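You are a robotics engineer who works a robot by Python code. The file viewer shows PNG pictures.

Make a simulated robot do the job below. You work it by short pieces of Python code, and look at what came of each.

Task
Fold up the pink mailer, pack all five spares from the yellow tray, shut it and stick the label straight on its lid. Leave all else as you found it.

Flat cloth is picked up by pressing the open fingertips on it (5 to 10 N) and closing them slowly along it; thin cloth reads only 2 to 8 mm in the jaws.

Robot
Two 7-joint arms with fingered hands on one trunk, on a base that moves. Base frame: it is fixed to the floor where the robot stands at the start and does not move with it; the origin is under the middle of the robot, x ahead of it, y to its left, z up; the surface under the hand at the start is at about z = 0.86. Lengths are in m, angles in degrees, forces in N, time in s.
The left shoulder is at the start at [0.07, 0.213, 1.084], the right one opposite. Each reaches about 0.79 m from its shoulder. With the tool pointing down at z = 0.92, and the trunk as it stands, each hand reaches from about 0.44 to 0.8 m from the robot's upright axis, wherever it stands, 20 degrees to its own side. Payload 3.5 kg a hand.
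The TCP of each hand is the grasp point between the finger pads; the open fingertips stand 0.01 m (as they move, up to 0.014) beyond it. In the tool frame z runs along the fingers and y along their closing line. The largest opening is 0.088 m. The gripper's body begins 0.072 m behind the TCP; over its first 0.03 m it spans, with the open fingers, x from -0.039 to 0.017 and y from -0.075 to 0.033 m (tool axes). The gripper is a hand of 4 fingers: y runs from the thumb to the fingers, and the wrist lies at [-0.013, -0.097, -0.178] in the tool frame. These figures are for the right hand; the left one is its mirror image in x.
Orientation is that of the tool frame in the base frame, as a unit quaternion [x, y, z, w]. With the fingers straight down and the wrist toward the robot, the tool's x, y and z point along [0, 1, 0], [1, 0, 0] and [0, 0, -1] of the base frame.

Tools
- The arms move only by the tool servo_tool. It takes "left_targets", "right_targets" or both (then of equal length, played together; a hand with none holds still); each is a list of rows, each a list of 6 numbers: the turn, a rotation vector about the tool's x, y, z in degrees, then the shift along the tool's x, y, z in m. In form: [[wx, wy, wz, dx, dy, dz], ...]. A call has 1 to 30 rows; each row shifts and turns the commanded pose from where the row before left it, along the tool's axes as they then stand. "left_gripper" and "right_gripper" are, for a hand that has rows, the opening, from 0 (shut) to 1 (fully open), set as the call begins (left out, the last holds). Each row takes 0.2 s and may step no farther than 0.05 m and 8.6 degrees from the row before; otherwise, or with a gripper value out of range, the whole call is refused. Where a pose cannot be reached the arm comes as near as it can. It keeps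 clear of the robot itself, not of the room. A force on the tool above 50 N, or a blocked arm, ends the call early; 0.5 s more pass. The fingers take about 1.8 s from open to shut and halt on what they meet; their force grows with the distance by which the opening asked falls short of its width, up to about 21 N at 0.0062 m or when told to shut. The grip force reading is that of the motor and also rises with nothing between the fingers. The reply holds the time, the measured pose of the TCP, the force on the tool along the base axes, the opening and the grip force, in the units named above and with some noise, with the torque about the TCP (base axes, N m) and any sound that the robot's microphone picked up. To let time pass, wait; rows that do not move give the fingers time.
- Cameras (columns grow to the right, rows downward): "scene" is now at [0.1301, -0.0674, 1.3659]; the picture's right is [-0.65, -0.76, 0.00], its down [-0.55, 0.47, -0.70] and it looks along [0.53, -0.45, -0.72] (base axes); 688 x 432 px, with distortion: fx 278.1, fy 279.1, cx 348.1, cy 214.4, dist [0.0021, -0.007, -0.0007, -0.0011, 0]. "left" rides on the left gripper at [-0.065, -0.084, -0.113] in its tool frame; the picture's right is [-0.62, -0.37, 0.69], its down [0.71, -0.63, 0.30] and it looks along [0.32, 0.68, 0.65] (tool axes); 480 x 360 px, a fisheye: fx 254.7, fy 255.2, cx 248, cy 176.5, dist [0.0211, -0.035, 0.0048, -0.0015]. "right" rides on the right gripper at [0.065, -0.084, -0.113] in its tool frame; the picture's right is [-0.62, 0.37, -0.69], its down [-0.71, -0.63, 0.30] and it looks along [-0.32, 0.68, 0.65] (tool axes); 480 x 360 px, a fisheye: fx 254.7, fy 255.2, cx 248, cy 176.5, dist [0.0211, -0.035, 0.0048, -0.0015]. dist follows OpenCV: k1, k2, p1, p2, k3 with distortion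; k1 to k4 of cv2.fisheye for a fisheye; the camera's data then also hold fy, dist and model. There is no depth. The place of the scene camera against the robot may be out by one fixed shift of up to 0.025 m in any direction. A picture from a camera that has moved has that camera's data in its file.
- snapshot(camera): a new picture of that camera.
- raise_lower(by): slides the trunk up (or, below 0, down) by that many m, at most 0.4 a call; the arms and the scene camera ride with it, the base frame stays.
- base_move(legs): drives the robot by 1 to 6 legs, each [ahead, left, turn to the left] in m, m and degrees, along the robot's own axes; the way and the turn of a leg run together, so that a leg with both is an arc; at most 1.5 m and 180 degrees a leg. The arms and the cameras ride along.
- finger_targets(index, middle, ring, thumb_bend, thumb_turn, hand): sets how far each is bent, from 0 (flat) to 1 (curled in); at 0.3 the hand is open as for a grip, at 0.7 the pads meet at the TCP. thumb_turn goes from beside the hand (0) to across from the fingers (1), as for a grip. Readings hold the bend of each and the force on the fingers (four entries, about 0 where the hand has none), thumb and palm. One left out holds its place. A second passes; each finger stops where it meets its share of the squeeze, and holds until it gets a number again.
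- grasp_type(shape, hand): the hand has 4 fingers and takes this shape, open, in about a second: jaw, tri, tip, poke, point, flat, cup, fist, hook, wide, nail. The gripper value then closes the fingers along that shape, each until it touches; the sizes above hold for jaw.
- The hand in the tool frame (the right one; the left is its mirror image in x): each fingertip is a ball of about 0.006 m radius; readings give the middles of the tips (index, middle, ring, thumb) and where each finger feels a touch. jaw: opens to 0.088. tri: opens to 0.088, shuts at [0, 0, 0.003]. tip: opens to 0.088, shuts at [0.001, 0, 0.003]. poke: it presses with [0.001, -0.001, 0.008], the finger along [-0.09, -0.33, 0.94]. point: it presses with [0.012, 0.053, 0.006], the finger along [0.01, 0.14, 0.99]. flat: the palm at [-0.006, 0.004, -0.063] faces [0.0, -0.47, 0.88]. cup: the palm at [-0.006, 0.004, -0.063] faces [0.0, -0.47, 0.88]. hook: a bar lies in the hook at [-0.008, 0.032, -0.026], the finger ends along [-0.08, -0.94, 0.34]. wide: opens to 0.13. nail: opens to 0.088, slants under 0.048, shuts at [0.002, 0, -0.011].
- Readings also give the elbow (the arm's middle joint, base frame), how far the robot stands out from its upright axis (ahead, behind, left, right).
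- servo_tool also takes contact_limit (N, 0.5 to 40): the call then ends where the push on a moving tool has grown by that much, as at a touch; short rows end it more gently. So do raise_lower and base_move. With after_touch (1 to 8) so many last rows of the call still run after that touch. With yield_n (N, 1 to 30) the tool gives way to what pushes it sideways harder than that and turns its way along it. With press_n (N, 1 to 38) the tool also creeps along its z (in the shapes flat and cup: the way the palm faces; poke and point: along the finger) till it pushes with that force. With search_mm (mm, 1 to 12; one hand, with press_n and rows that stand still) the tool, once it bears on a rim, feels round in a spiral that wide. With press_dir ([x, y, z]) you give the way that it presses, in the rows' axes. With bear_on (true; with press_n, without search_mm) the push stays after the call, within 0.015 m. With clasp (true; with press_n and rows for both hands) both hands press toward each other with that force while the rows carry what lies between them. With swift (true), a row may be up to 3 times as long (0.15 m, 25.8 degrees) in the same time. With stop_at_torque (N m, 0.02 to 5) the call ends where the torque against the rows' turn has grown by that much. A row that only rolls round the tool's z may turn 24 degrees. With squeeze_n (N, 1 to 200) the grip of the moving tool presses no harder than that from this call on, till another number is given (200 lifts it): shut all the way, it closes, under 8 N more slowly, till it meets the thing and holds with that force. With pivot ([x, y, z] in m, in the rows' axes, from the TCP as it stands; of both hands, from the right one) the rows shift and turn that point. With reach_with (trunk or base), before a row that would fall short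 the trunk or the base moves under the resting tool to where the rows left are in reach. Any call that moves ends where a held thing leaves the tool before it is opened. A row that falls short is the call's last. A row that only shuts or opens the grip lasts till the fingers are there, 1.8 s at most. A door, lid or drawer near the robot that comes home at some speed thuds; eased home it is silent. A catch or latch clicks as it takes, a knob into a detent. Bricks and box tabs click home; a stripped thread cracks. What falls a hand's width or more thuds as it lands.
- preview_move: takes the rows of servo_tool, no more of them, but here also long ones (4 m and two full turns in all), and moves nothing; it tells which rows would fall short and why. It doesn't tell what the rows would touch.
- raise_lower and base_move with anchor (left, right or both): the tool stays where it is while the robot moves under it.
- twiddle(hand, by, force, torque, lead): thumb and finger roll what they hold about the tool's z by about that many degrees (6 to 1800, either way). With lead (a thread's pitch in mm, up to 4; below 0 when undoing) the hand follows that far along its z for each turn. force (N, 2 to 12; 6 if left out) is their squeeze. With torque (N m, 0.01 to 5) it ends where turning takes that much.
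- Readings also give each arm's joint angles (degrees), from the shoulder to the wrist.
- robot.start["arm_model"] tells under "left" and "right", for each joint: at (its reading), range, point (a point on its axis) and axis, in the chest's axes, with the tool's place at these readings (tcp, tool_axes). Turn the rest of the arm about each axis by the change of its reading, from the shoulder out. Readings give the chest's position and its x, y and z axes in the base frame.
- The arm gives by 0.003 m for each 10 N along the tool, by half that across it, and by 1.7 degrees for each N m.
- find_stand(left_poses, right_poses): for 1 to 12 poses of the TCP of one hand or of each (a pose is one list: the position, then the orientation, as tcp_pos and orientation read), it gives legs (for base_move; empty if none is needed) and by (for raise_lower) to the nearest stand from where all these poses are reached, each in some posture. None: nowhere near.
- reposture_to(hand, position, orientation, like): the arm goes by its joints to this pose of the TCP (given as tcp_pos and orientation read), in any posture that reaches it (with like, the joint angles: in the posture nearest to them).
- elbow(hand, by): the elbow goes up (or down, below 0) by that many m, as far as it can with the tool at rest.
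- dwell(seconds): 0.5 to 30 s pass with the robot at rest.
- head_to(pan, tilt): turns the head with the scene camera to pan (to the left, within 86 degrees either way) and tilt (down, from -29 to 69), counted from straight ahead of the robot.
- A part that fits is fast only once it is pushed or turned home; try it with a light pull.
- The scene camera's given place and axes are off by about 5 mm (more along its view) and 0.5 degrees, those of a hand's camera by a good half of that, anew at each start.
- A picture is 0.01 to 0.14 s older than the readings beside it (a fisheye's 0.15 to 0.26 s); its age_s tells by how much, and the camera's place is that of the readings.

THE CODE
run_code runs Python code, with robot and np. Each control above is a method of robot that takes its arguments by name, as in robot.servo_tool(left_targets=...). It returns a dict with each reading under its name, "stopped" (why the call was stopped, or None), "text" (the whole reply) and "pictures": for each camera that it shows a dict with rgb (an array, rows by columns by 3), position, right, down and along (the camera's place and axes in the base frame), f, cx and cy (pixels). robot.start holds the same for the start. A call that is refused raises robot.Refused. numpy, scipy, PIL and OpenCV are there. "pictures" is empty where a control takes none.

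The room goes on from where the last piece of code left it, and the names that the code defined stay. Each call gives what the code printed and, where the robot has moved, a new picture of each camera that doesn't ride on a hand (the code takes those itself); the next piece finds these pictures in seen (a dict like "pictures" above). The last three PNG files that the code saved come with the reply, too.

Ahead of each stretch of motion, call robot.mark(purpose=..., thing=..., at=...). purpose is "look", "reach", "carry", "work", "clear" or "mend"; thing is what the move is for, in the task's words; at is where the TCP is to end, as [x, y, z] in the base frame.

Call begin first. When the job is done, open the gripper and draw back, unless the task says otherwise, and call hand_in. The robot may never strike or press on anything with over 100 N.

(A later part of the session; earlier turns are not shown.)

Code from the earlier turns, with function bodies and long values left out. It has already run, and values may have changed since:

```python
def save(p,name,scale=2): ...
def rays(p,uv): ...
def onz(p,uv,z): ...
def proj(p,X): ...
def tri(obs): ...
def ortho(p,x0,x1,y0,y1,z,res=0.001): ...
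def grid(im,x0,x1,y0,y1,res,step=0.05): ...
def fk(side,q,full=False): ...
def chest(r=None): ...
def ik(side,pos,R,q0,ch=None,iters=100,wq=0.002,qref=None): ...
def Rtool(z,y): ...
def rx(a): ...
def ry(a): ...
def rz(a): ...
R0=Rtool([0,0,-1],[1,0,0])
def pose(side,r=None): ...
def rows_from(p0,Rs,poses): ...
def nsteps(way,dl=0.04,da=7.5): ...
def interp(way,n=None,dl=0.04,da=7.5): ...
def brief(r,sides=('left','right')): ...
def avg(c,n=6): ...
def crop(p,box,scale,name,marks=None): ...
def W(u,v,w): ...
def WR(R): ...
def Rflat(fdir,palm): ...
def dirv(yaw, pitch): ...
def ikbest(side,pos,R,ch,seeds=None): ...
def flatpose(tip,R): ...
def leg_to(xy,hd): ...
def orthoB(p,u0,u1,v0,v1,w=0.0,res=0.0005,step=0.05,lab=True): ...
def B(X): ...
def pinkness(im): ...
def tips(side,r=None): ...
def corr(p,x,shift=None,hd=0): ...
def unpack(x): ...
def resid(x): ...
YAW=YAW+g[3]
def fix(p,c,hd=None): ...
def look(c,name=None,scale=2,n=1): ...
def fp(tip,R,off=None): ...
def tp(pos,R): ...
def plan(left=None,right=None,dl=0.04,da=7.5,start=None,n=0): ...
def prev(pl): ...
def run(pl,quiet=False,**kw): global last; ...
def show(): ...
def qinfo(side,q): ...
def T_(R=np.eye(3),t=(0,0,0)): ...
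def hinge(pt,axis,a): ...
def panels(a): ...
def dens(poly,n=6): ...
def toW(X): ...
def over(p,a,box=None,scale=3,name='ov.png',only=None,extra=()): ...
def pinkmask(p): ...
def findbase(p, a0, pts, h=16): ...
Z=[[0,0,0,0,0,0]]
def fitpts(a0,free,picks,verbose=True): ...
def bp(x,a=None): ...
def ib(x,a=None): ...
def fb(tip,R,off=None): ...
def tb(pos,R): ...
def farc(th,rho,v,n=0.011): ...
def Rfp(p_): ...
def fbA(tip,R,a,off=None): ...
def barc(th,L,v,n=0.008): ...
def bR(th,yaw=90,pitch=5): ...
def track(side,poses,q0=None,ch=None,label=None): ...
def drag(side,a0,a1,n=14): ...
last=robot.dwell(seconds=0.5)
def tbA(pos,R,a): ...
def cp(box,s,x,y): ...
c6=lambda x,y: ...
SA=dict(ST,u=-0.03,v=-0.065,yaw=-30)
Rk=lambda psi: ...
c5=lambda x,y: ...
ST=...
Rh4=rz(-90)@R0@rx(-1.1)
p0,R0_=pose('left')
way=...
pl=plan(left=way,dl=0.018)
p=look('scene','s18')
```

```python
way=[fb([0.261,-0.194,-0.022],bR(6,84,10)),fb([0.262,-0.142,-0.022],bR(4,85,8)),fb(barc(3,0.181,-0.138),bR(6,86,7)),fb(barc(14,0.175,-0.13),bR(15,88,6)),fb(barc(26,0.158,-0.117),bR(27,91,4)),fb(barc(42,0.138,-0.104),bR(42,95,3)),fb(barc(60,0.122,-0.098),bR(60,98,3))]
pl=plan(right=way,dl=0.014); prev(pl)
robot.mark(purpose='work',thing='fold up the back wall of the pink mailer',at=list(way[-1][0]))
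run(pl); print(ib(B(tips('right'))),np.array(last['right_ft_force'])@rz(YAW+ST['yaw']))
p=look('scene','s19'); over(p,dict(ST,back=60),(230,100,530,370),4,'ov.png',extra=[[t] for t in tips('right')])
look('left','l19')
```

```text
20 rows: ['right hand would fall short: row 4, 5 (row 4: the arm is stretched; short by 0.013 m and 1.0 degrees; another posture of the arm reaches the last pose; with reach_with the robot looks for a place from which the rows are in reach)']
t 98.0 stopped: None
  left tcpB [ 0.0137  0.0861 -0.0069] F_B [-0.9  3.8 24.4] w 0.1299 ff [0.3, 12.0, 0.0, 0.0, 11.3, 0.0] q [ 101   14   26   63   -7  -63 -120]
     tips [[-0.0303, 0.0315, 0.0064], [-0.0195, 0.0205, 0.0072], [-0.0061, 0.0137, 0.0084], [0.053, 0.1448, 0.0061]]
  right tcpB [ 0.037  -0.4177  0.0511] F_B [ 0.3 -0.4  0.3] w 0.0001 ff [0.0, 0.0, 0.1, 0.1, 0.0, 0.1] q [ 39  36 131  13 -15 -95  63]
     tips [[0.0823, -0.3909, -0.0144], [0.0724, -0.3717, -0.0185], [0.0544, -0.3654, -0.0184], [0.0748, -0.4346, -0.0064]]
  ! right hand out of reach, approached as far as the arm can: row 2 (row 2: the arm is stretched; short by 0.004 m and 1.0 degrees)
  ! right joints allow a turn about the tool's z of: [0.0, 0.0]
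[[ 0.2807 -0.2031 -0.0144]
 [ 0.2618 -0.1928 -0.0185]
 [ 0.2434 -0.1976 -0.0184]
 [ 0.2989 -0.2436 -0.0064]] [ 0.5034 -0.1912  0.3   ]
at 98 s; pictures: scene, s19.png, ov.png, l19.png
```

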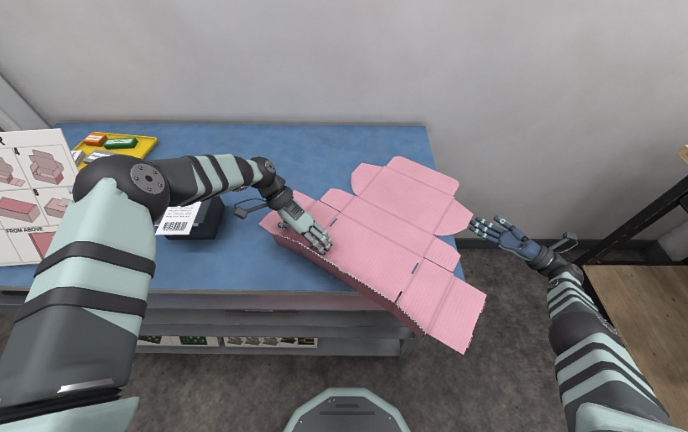

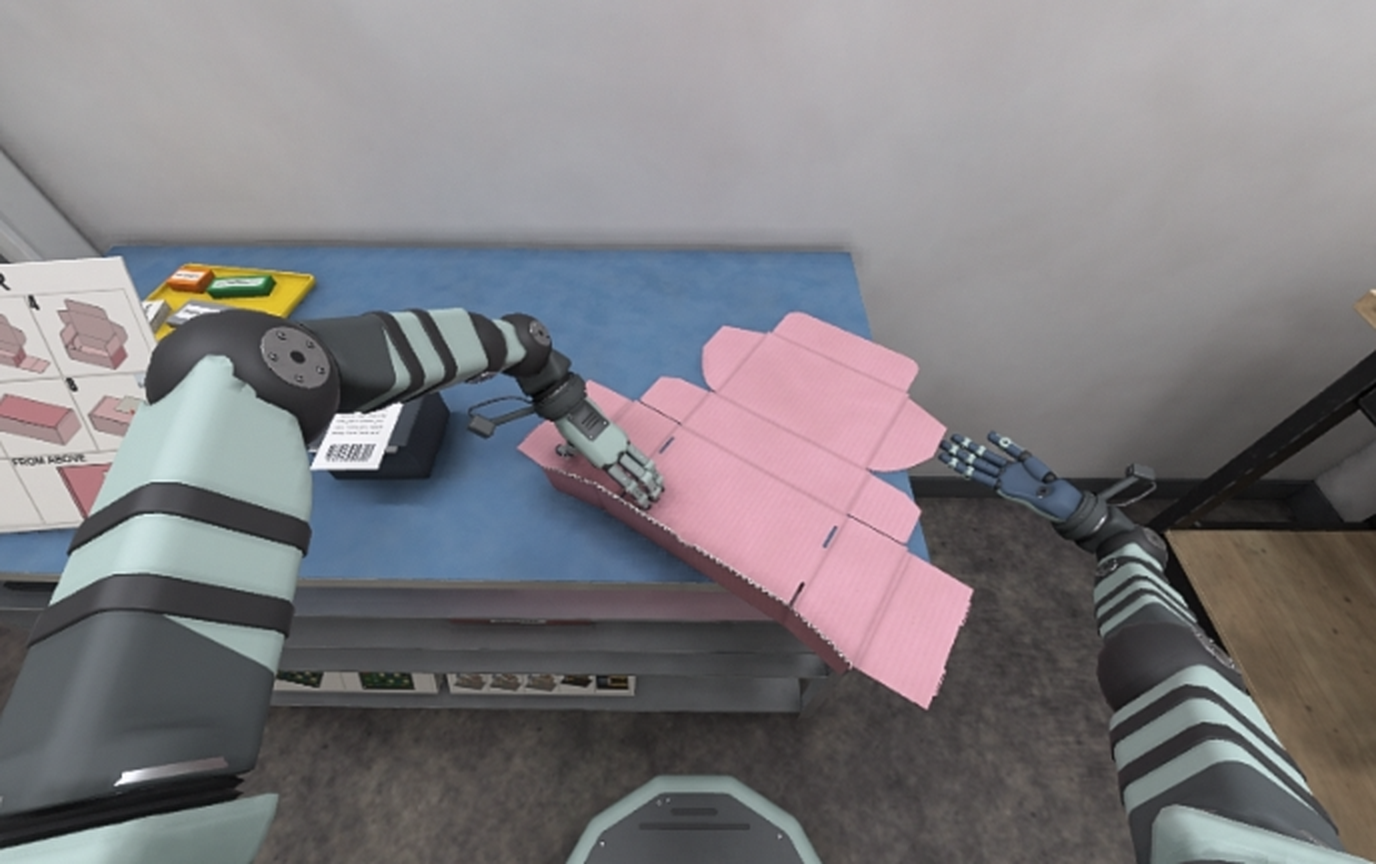

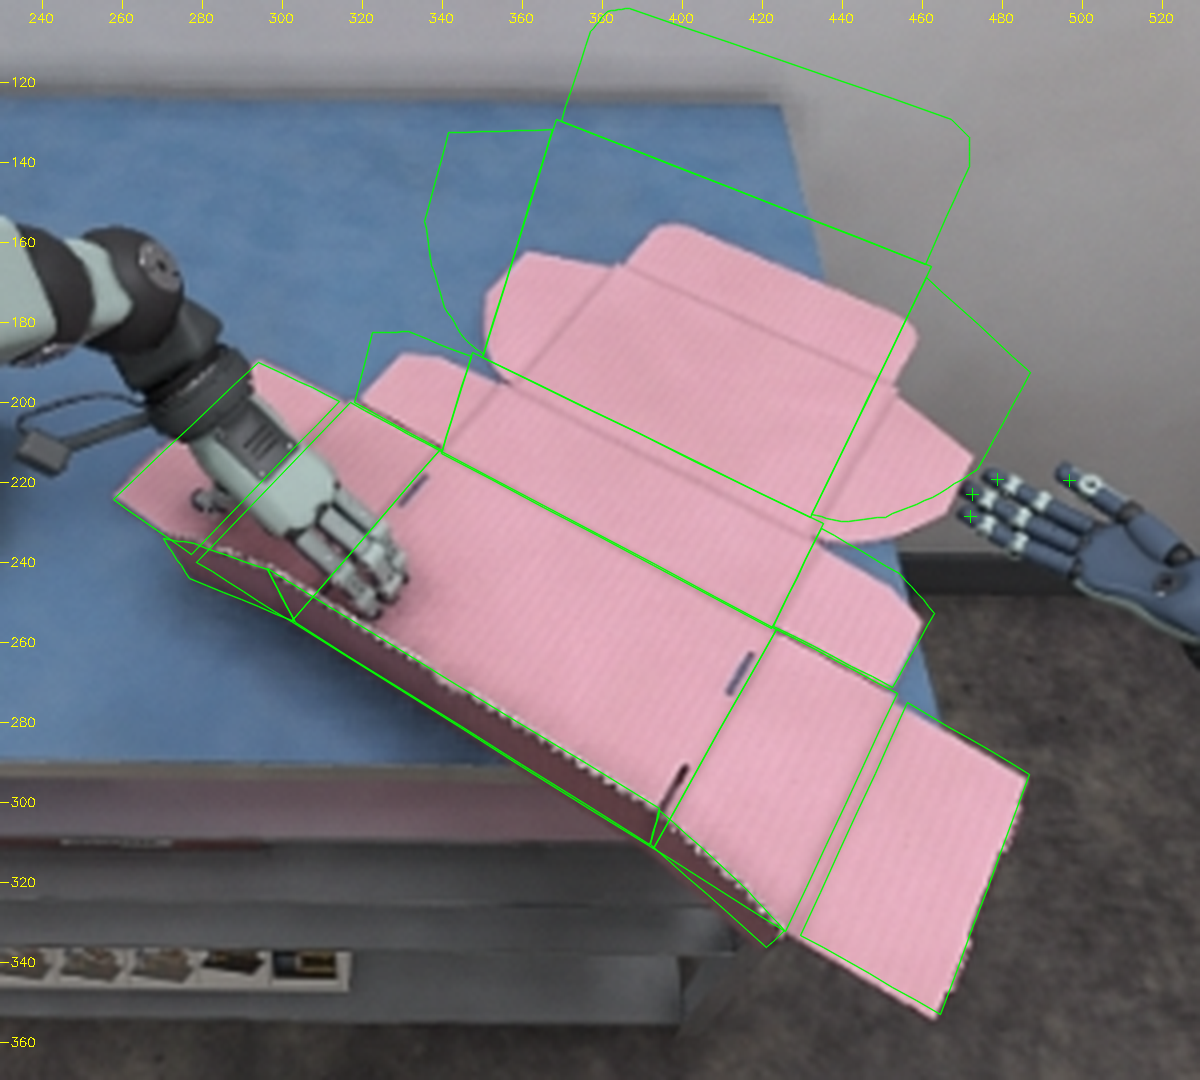

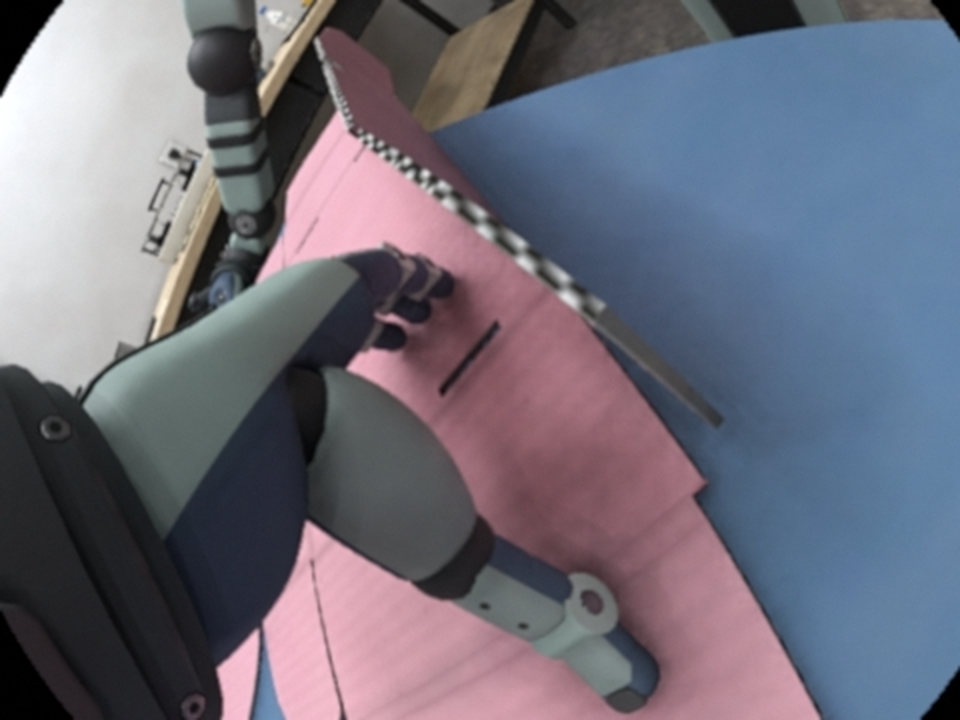

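```python
def prev(pl):
    t=robot.preview_move(**pl)['text']; print(len(list(pl.values())[0]),'rows:',[l for l in t.split('\n') if 'fingertips' not in l]); return t.startswith('every row')
way=[fb([0.254,-0.185,-0.022],bR(6,76,11)),fb([0.258,-0.145,-0.021],bR(4,72,10)),fb(barc(3,0.177,-0.141),bR(6,74,9)),fb(barc(14,0.172,-0.132),bR(15,78,7)),fb(barc(26,0.156,-0.118),bR(27,85,5)),fb(barc(42,0.138,-0.104),bR(42,93,3)),fb(barc(60,0.122,-0.098),bR(60,98,3))]
pl=plan(right=way,dl=0.014)
if prev(pl):
    run(pl); print(ib(B(tips('right'))),np.array(last['right_ft_force'])@rz(YAW+ST['yaw']))
    p=look('scene','s19'); over(p,dict(ST,back=60),(230,100,530,370),4,'ov.png',extra=[[t] for t in tips('right')])
    look('left','l19')
```

```text
18 rows: ['every row is in reach']
t 102.2 stopped: None
  left tcpB [ 0.0127  0.0852 -0.0083] F_B [-2.8  1.9 23. ] w 0.1302 ff [0.0, 11.7, 0.0, 0.1, 11.5, 0.1] q [ 101   14   26   63   -7  -63 -120]
     tips [[-0.0313, 0.0307, 0.0054], [-0.0199, 0.0207, 0.0052], [-0.0071, 0.0129, 0.0075], [0.052, 0.144, 0.0043]]
  right tcpB [-0.0408 -0.2703  0.1403] F_B [ 3.7 -1.9  0.2] w 0.0808 ff [0.4, 1.0, 1.3, 0.0, 0.1, 0.1] q [ 47  47 100  50 -73 -87  66]
     tips [[0.0346, -0.2407, 0.1181], [0.0314, -0.2295, 0.1005], [0.0174, -0.2326, 0.0846], [0.0298, -0.2785, 0.1404]]
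  ! right joints allow a turn about the tool's z of: [70.0, -50.0]
[[ 0.1572 -0.1053  0.1181]
 [ 0.1482 -0.0978  0.1005]
 [ 0.1384 -0.1082  0.0846]
 [ 0.1744 -0.1393  0.1404]] [4.1535 0.5279 0.2   ]
at 102 s; pictures: scene, s19.png, ov.png, l19.png
```

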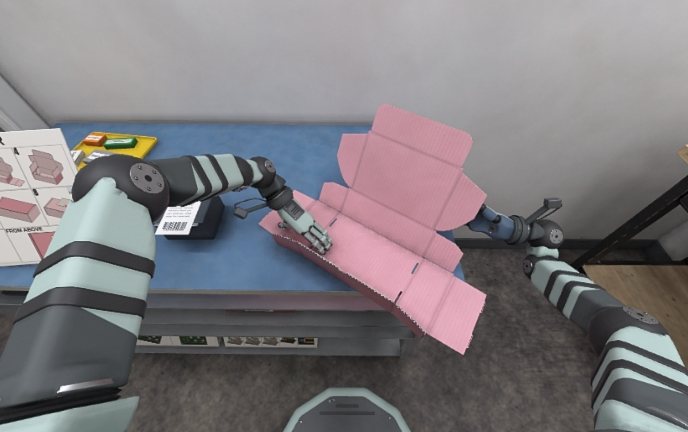

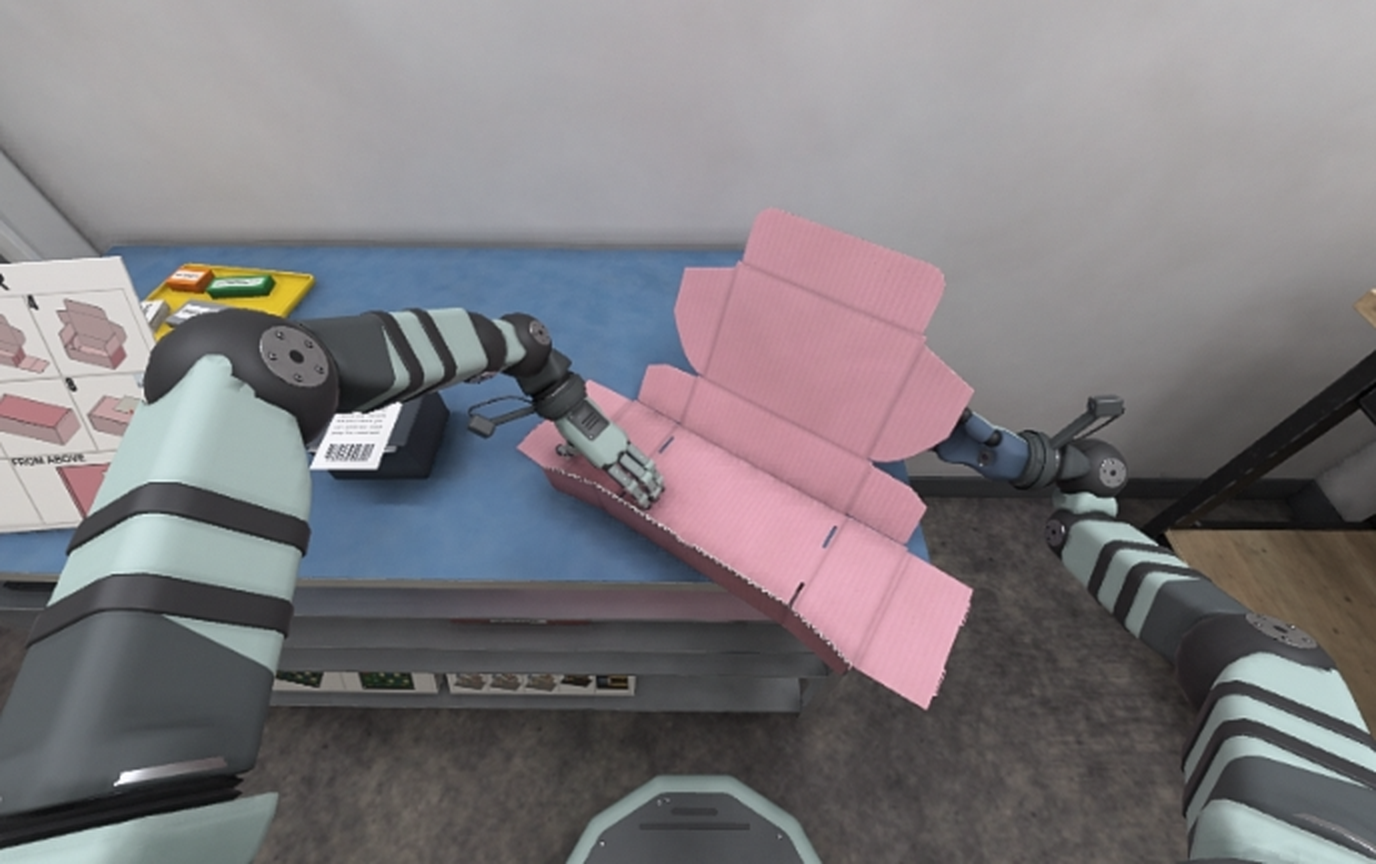

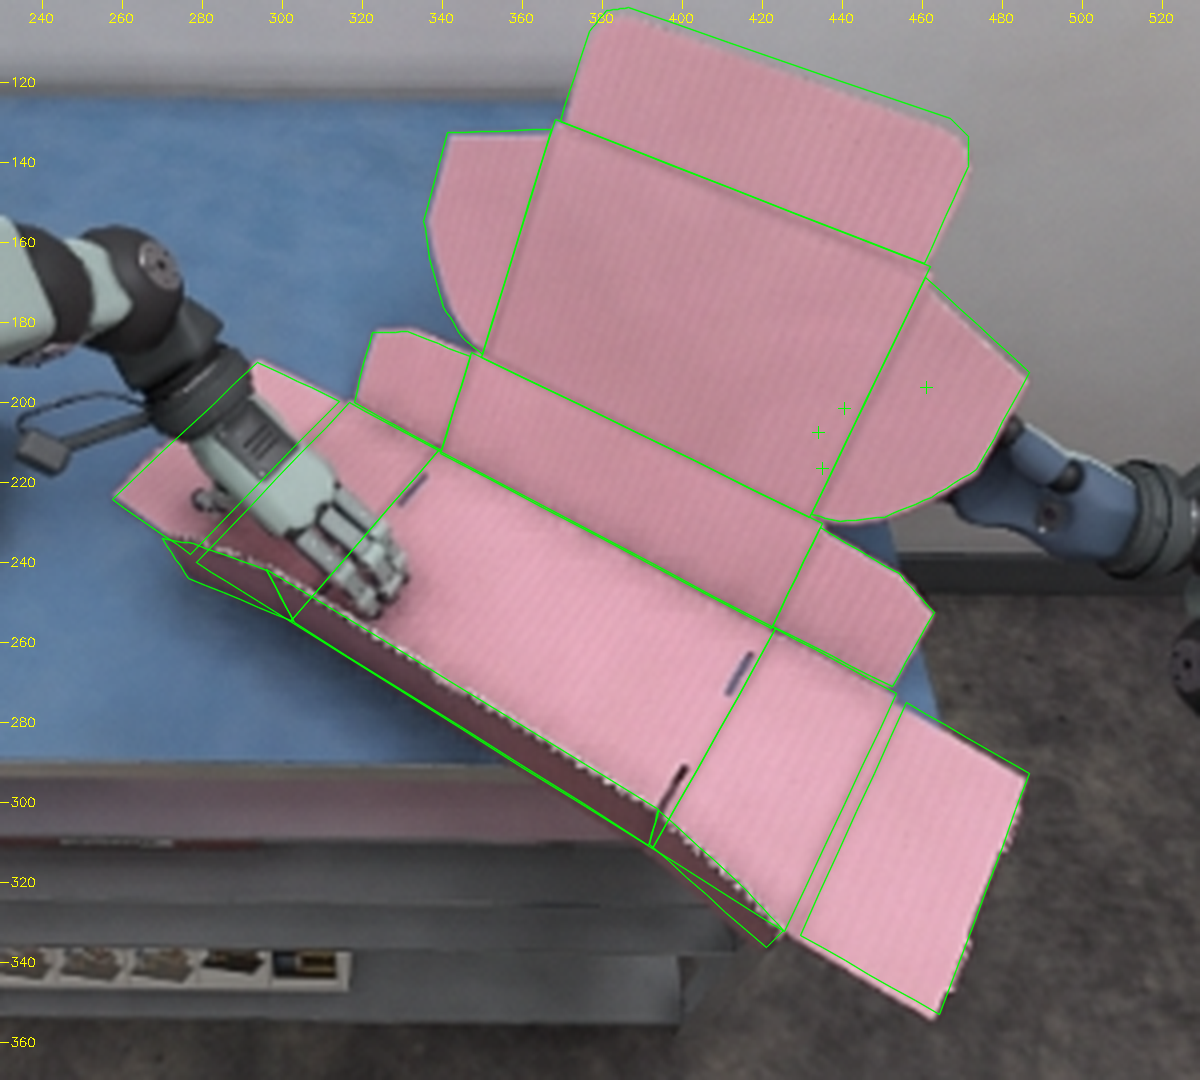

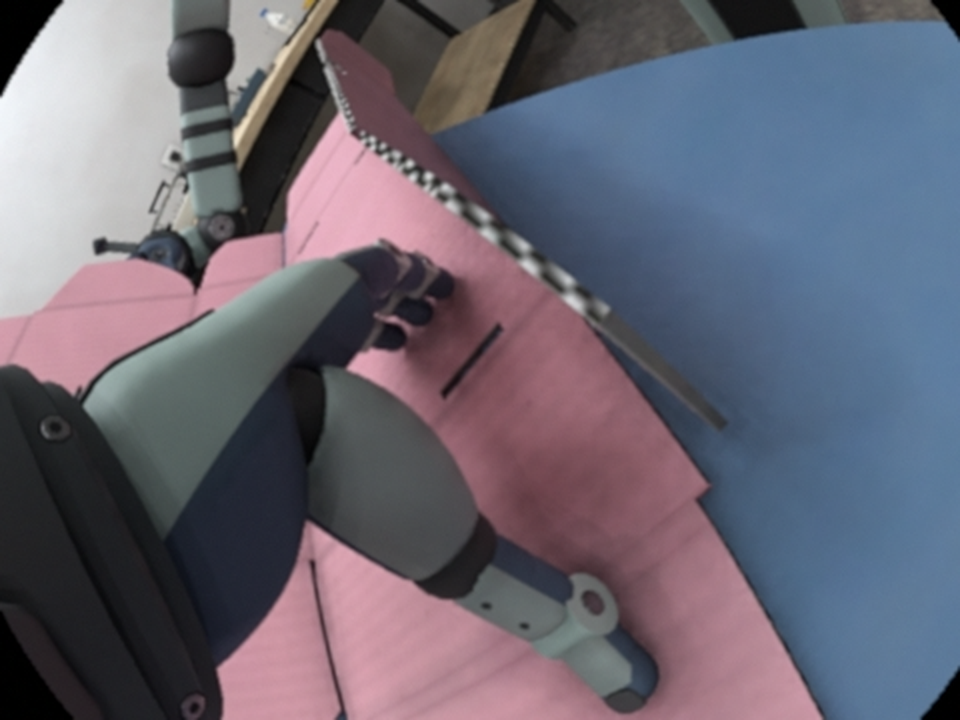

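```python
way=[fb(barc(th,L,-0.096),bR(th,yw,pt)) for th,L,yw,pt in ((75,.116,99,4),(90,.111,99,7),(105,.108,98,10),(120,.106,96,13))]
pl=plan(right=way,dl=0.014)
if prev(pl):
    run(pl); print(ib(B(tips('right'))),np.array(last['right_ft_force'])@rz(YAW+ST['yaw']))
    p=look('scene','s20'); over(p,dict(ST,back=118),(230,120,530,370),4,'ov.png',extra=[[t] for t in tips('right')])
    l=look('left'); over(l,dict(ST,back=118),None,2,'ov2.png')
```

```text
10 rows: ['every row is in reach']
t 104.8 stopped: None
  left tcpB [ 0.0126  0.085  -0.008 ] F_B [-2.7  1.3 23.4] w 0.1302 ff [0.0, 12.9, 0.1, 0.0, 11.4, 0.0] q [ 101   14   26   63   -7  -63 -120]
     tips [[-0.0315, 0.0306, 0.0056], [-0.0192, 0.0215, 0.0049], [-0.0074, 0.0127, 0.0076], [0.0526, 0.1444, 0.0025]]
  right tcpB [-0.1469 -0.2022  0.0962] F_B [ 1.3 -0.5  2. ] w 0.0 ff [0.7, 0.9, 0.1, 0.0, 0.1, 0.1] q [122  36 -14 109 -61 -35 -30]
     tips [[-0.0775, -0.1622, 0.1163], [-0.0645, -0.1627, 0.0995], [-0.0632, -0.1761, 0.085], [-0.1, -0.186, 0.1472]]
  ! right joints allow a turn about the tool's z of: [290.0, -50.0]
[[ 0.0203 -0.1029  0.1163]
 [ 0.0314 -0.0961  0.0995]
 [ 0.04   -0.1064  0.085 ]
 [ 0.0149 -0.1352  0.1472]] [1.3334 0.2682 2.    ]
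at 105 s; pictures: scene, s20.png, ov.png, ov2.png
```

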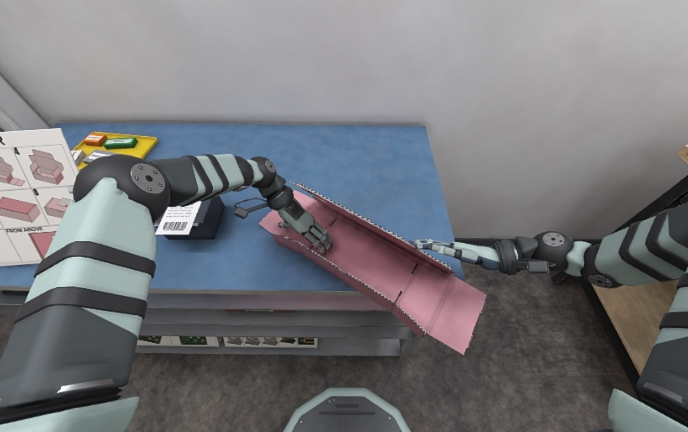

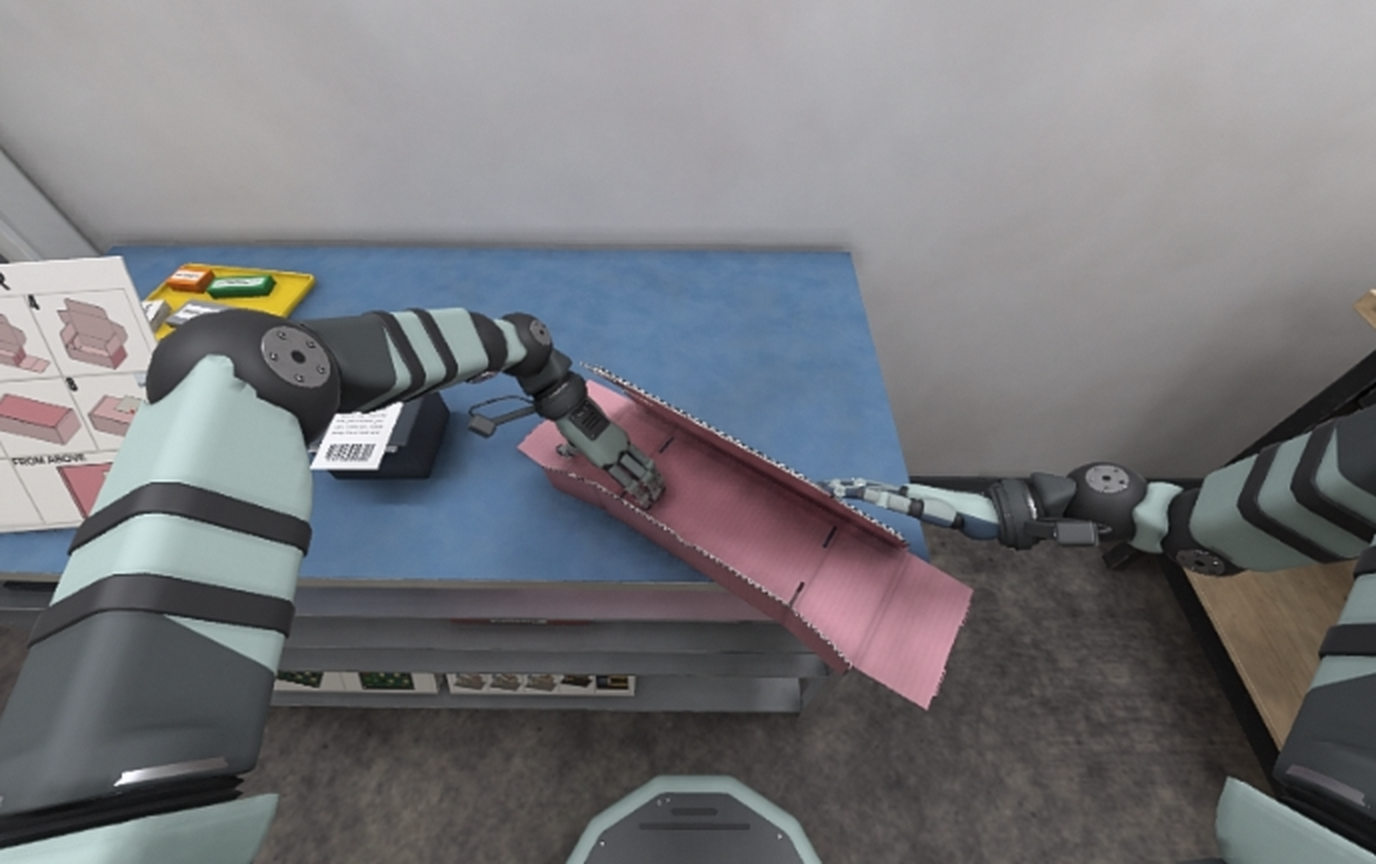

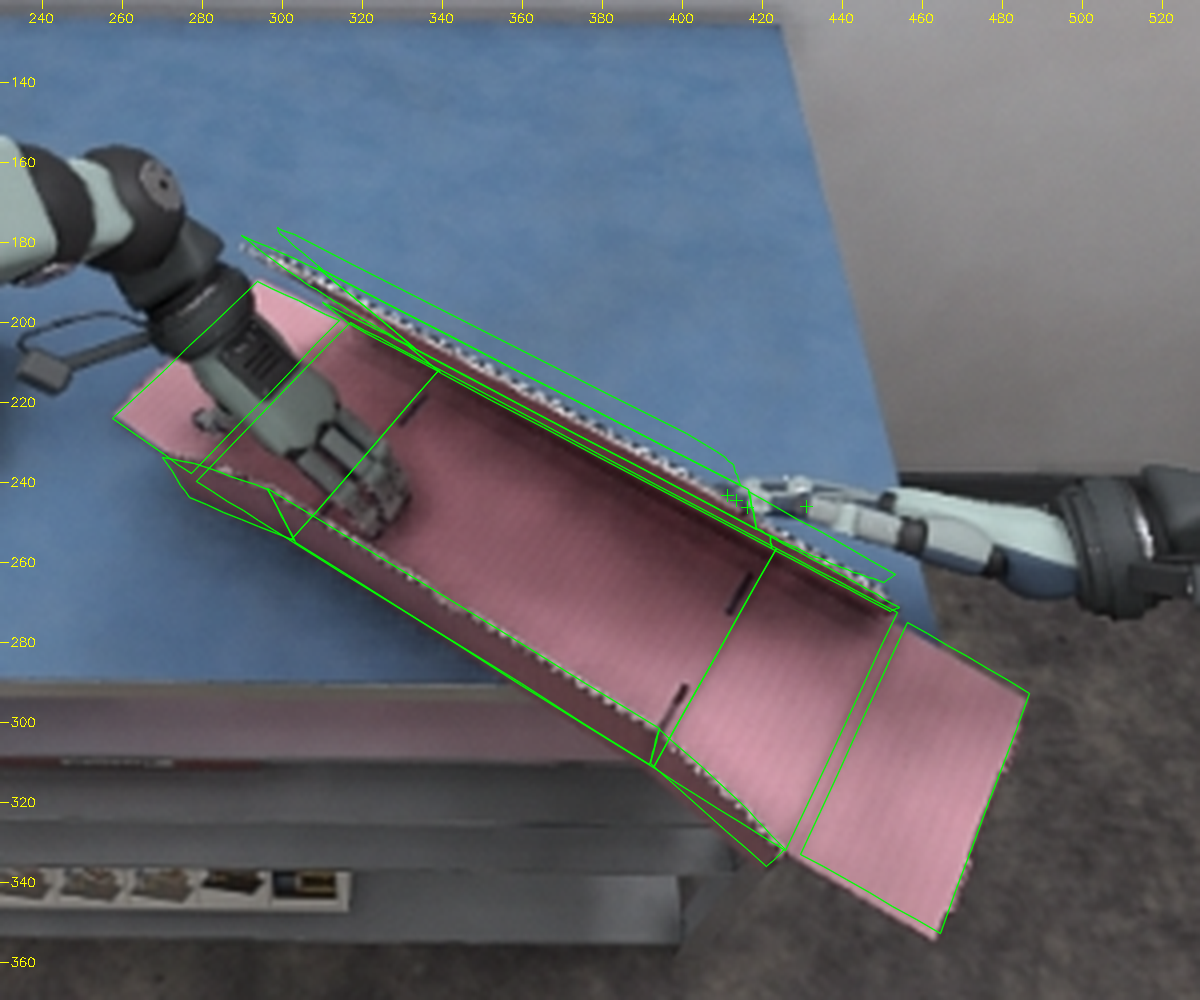

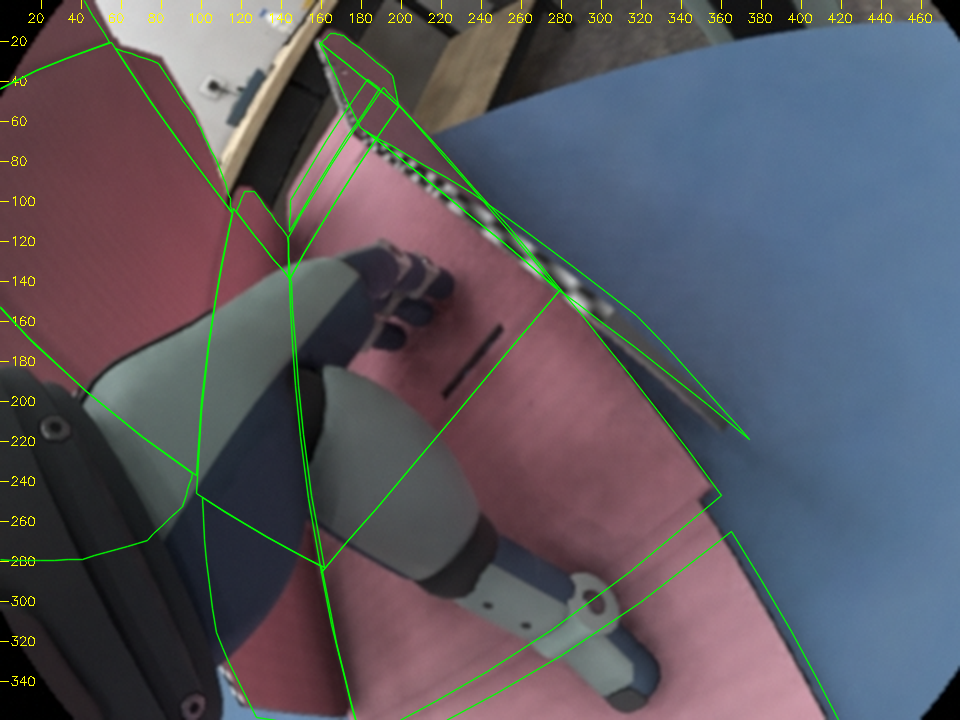

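```python
way=[fb(barc(th,L,-0.092),bR(th,yw,pt)) for th,L,yw,pt in ((132,.100,94,15),(144,.094,92,17))]
pl=plan(right=way,dl=0.009,da=4)
if prev(pl):
    run(pl,contact_limit=9); print(ib(B(tips('right'))),np.array(last['right_ft_force'])@rz(YAW+ST['yaw']))
    p=look('scene','s21'); over(p,dict(ST,back=143),(230,120,530,370),4,'ov.png',extra=[[t] for t in tips('right')])
    l=look('left'); over(l,dict(ST,back=143),None,2,'ov2.png')
```

```text
7 rows: ['every row is in reach']
t 107.4 stopped: None
  left tcpB [ 0.0126  0.0849 -0.008 ] F_B [-2.2  1.2 23.2] w 0.1302 ff [0.1, 11.1, 0.1, 0.0, 13.5, 0.1] q [ 101   14   26   63   -7  -63 -120]
     tips [[-0.0316, 0.0306, 0.0055], [-0.0194, 0.0215, 0.005], [-0.0075, 0.0127, 0.0078], [0.0527, 0.1442, 0.0025]]
  right tcpB [-0.1577 -0.1943  0.0464] F_B [ 0.7 -1.4  7.2] w 0.0 ff [3.1, 2.5, 0.4, 0.0, 0.0, 0.0] q [123  27 -20 121 -56 -15 -58]
     tips [[-0.0956, -0.1449, 0.0814], [-0.0792, -0.1506, 0.0675], [-0.0733, -0.1662, 0.0569], [-0.1298, -0.1629, 0.1038]]
  ! right joints allow a turn about the tool's z of: [100.0, -160.0]
[[-0.0044 -0.0987  0.0814]
 [ 0.0125 -0.0943  0.0675]
 [ 0.026  -0.1039  0.0569]
 [-0.0226 -0.1328  0.1038]] [ 1.3749 -0.7209  7.2   ]
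at 107 s; pictures: scene, s21.png, ov.png, ov2.png
```

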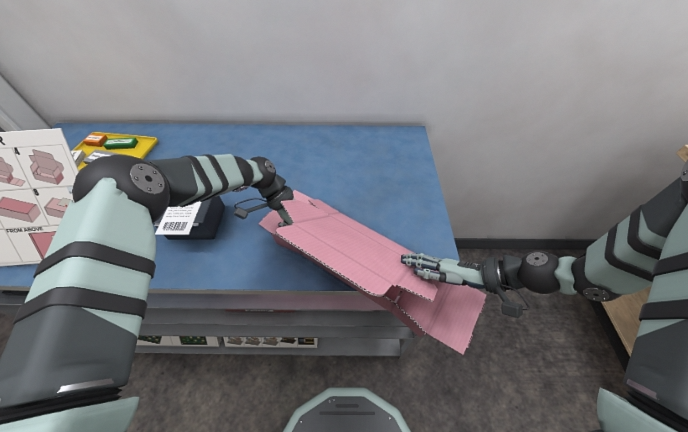

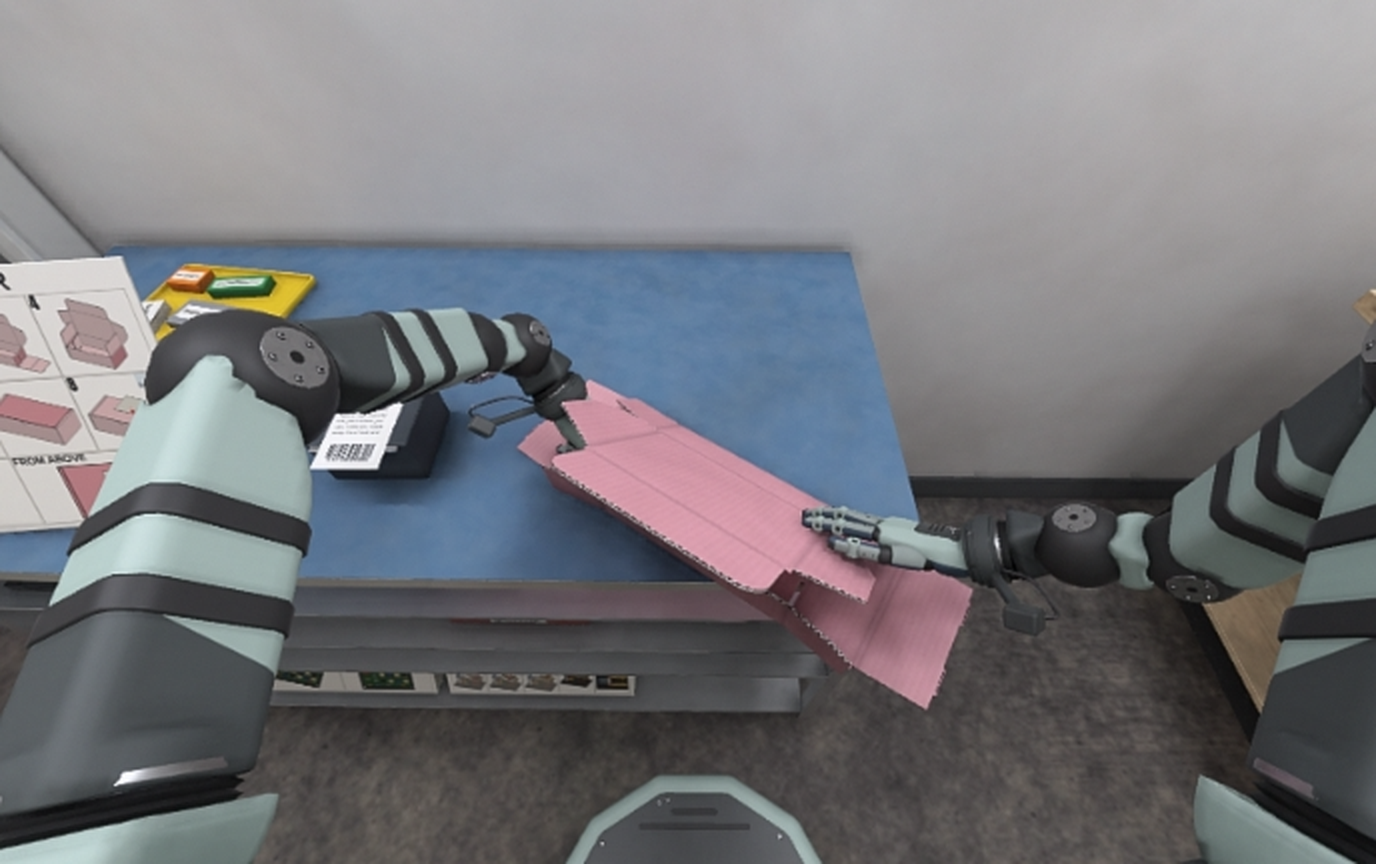

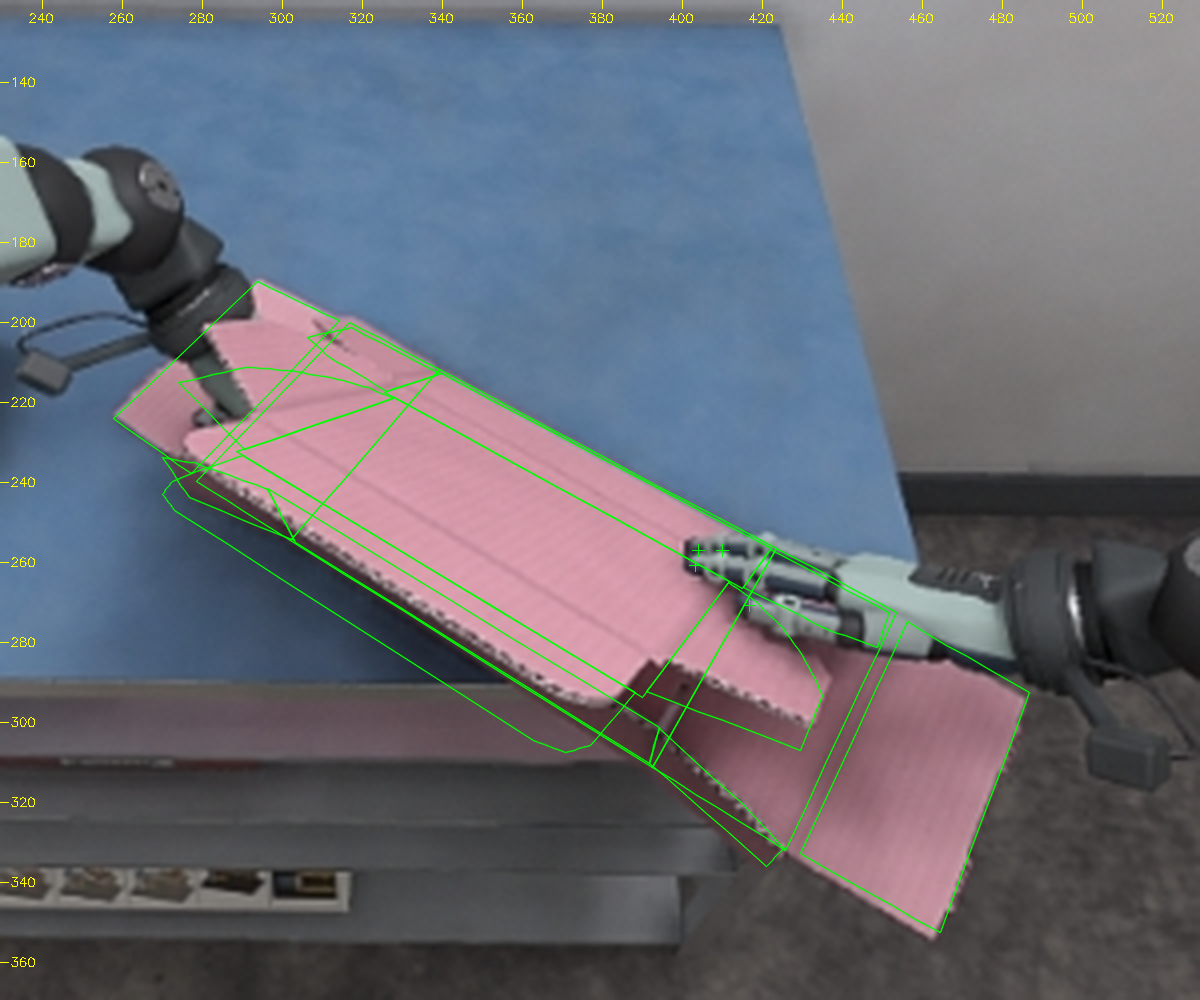

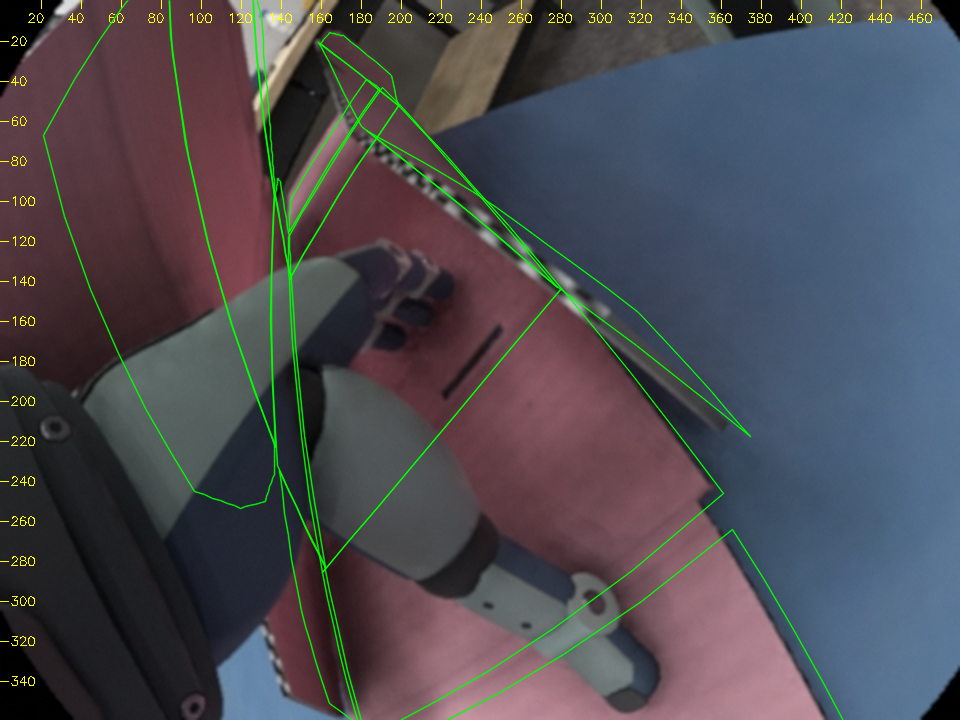

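```python
way=[fb(barc(134,0.078,-0.09),bR(138,92,18)),fb(barc(137,0.062,-0.088),bR(140,92,19)),fb(barc(158,0.060,-0.088),bR(146,92,20))]
pl=plan(right=way,dl=0.007,da=4)
if prev(pl):
    run(pl,contact_limit=13); print(ib(B(tips('right'))),np.array(last['right_ft_force'])@rz(YAW+ST['yaw']))
    p=look('scene','s22'); over(p,dict(ST,back=143),(230,160,530,370),5,'ov.png',extra=[[t] for t in tips('right')])
```

```text
9 rows: ['every row is in reach']
t 110.2 stopped: stopped in row 9 (right hand): the force on the tool changed by as much as was asked; the commanded pose now lies on the row's line, as far along as the tool got
  left tcpB [ 0.013   0.0851 -0.0078] F_B [-0.7  0.3 24.5] w 0.1301 ff [0.1, 10.3, 0.0, 0.0, 15.1, 0.0] q [ 101   14   26   62   -7  -63 -120]
     tips [[-0.0311, 0.0307, 0.006], [-0.0188, 0.0217, 0.0053], [-0.0069, 0.0128, 0.008], [0.053, 0.1445, 0.0025]]
  right tcpB [-0.1338 -0.202   0.0266] F_B [ 2.3 -2.2  6.4] w 0.0 ff [3.6, 3.7, 0.0, 0.0, 0.0, 0.0] q [119  27 -17 115 -55 -14 -53]
     tips [[-0.0693, -0.1542, 0.0573], [-0.0542, -0.1585, 0.043], [-0.0487, -0.1746, 0.0337], [-0.1038, -0.1697, 0.0832]]
  ! right joints allow a turn about the tool's z of: [280.0, -90.0]
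  ! stopped in row 9 (right hand): the force on the tool changed by as much as was asked; the commanded pose now lies on the row's line, as far along as the tool got
[[ 0.0227 -0.0917  0.0573]
 [ 0.0376 -0.0869  0.043 ]
 [ 0.0511 -0.0971  0.0337]
 [ 0.0028 -0.1239  0.0832]] [ 3.1381 -0.5763  6.4   ]
at 110 s; pictures: scene, s22.png, ov.png
```

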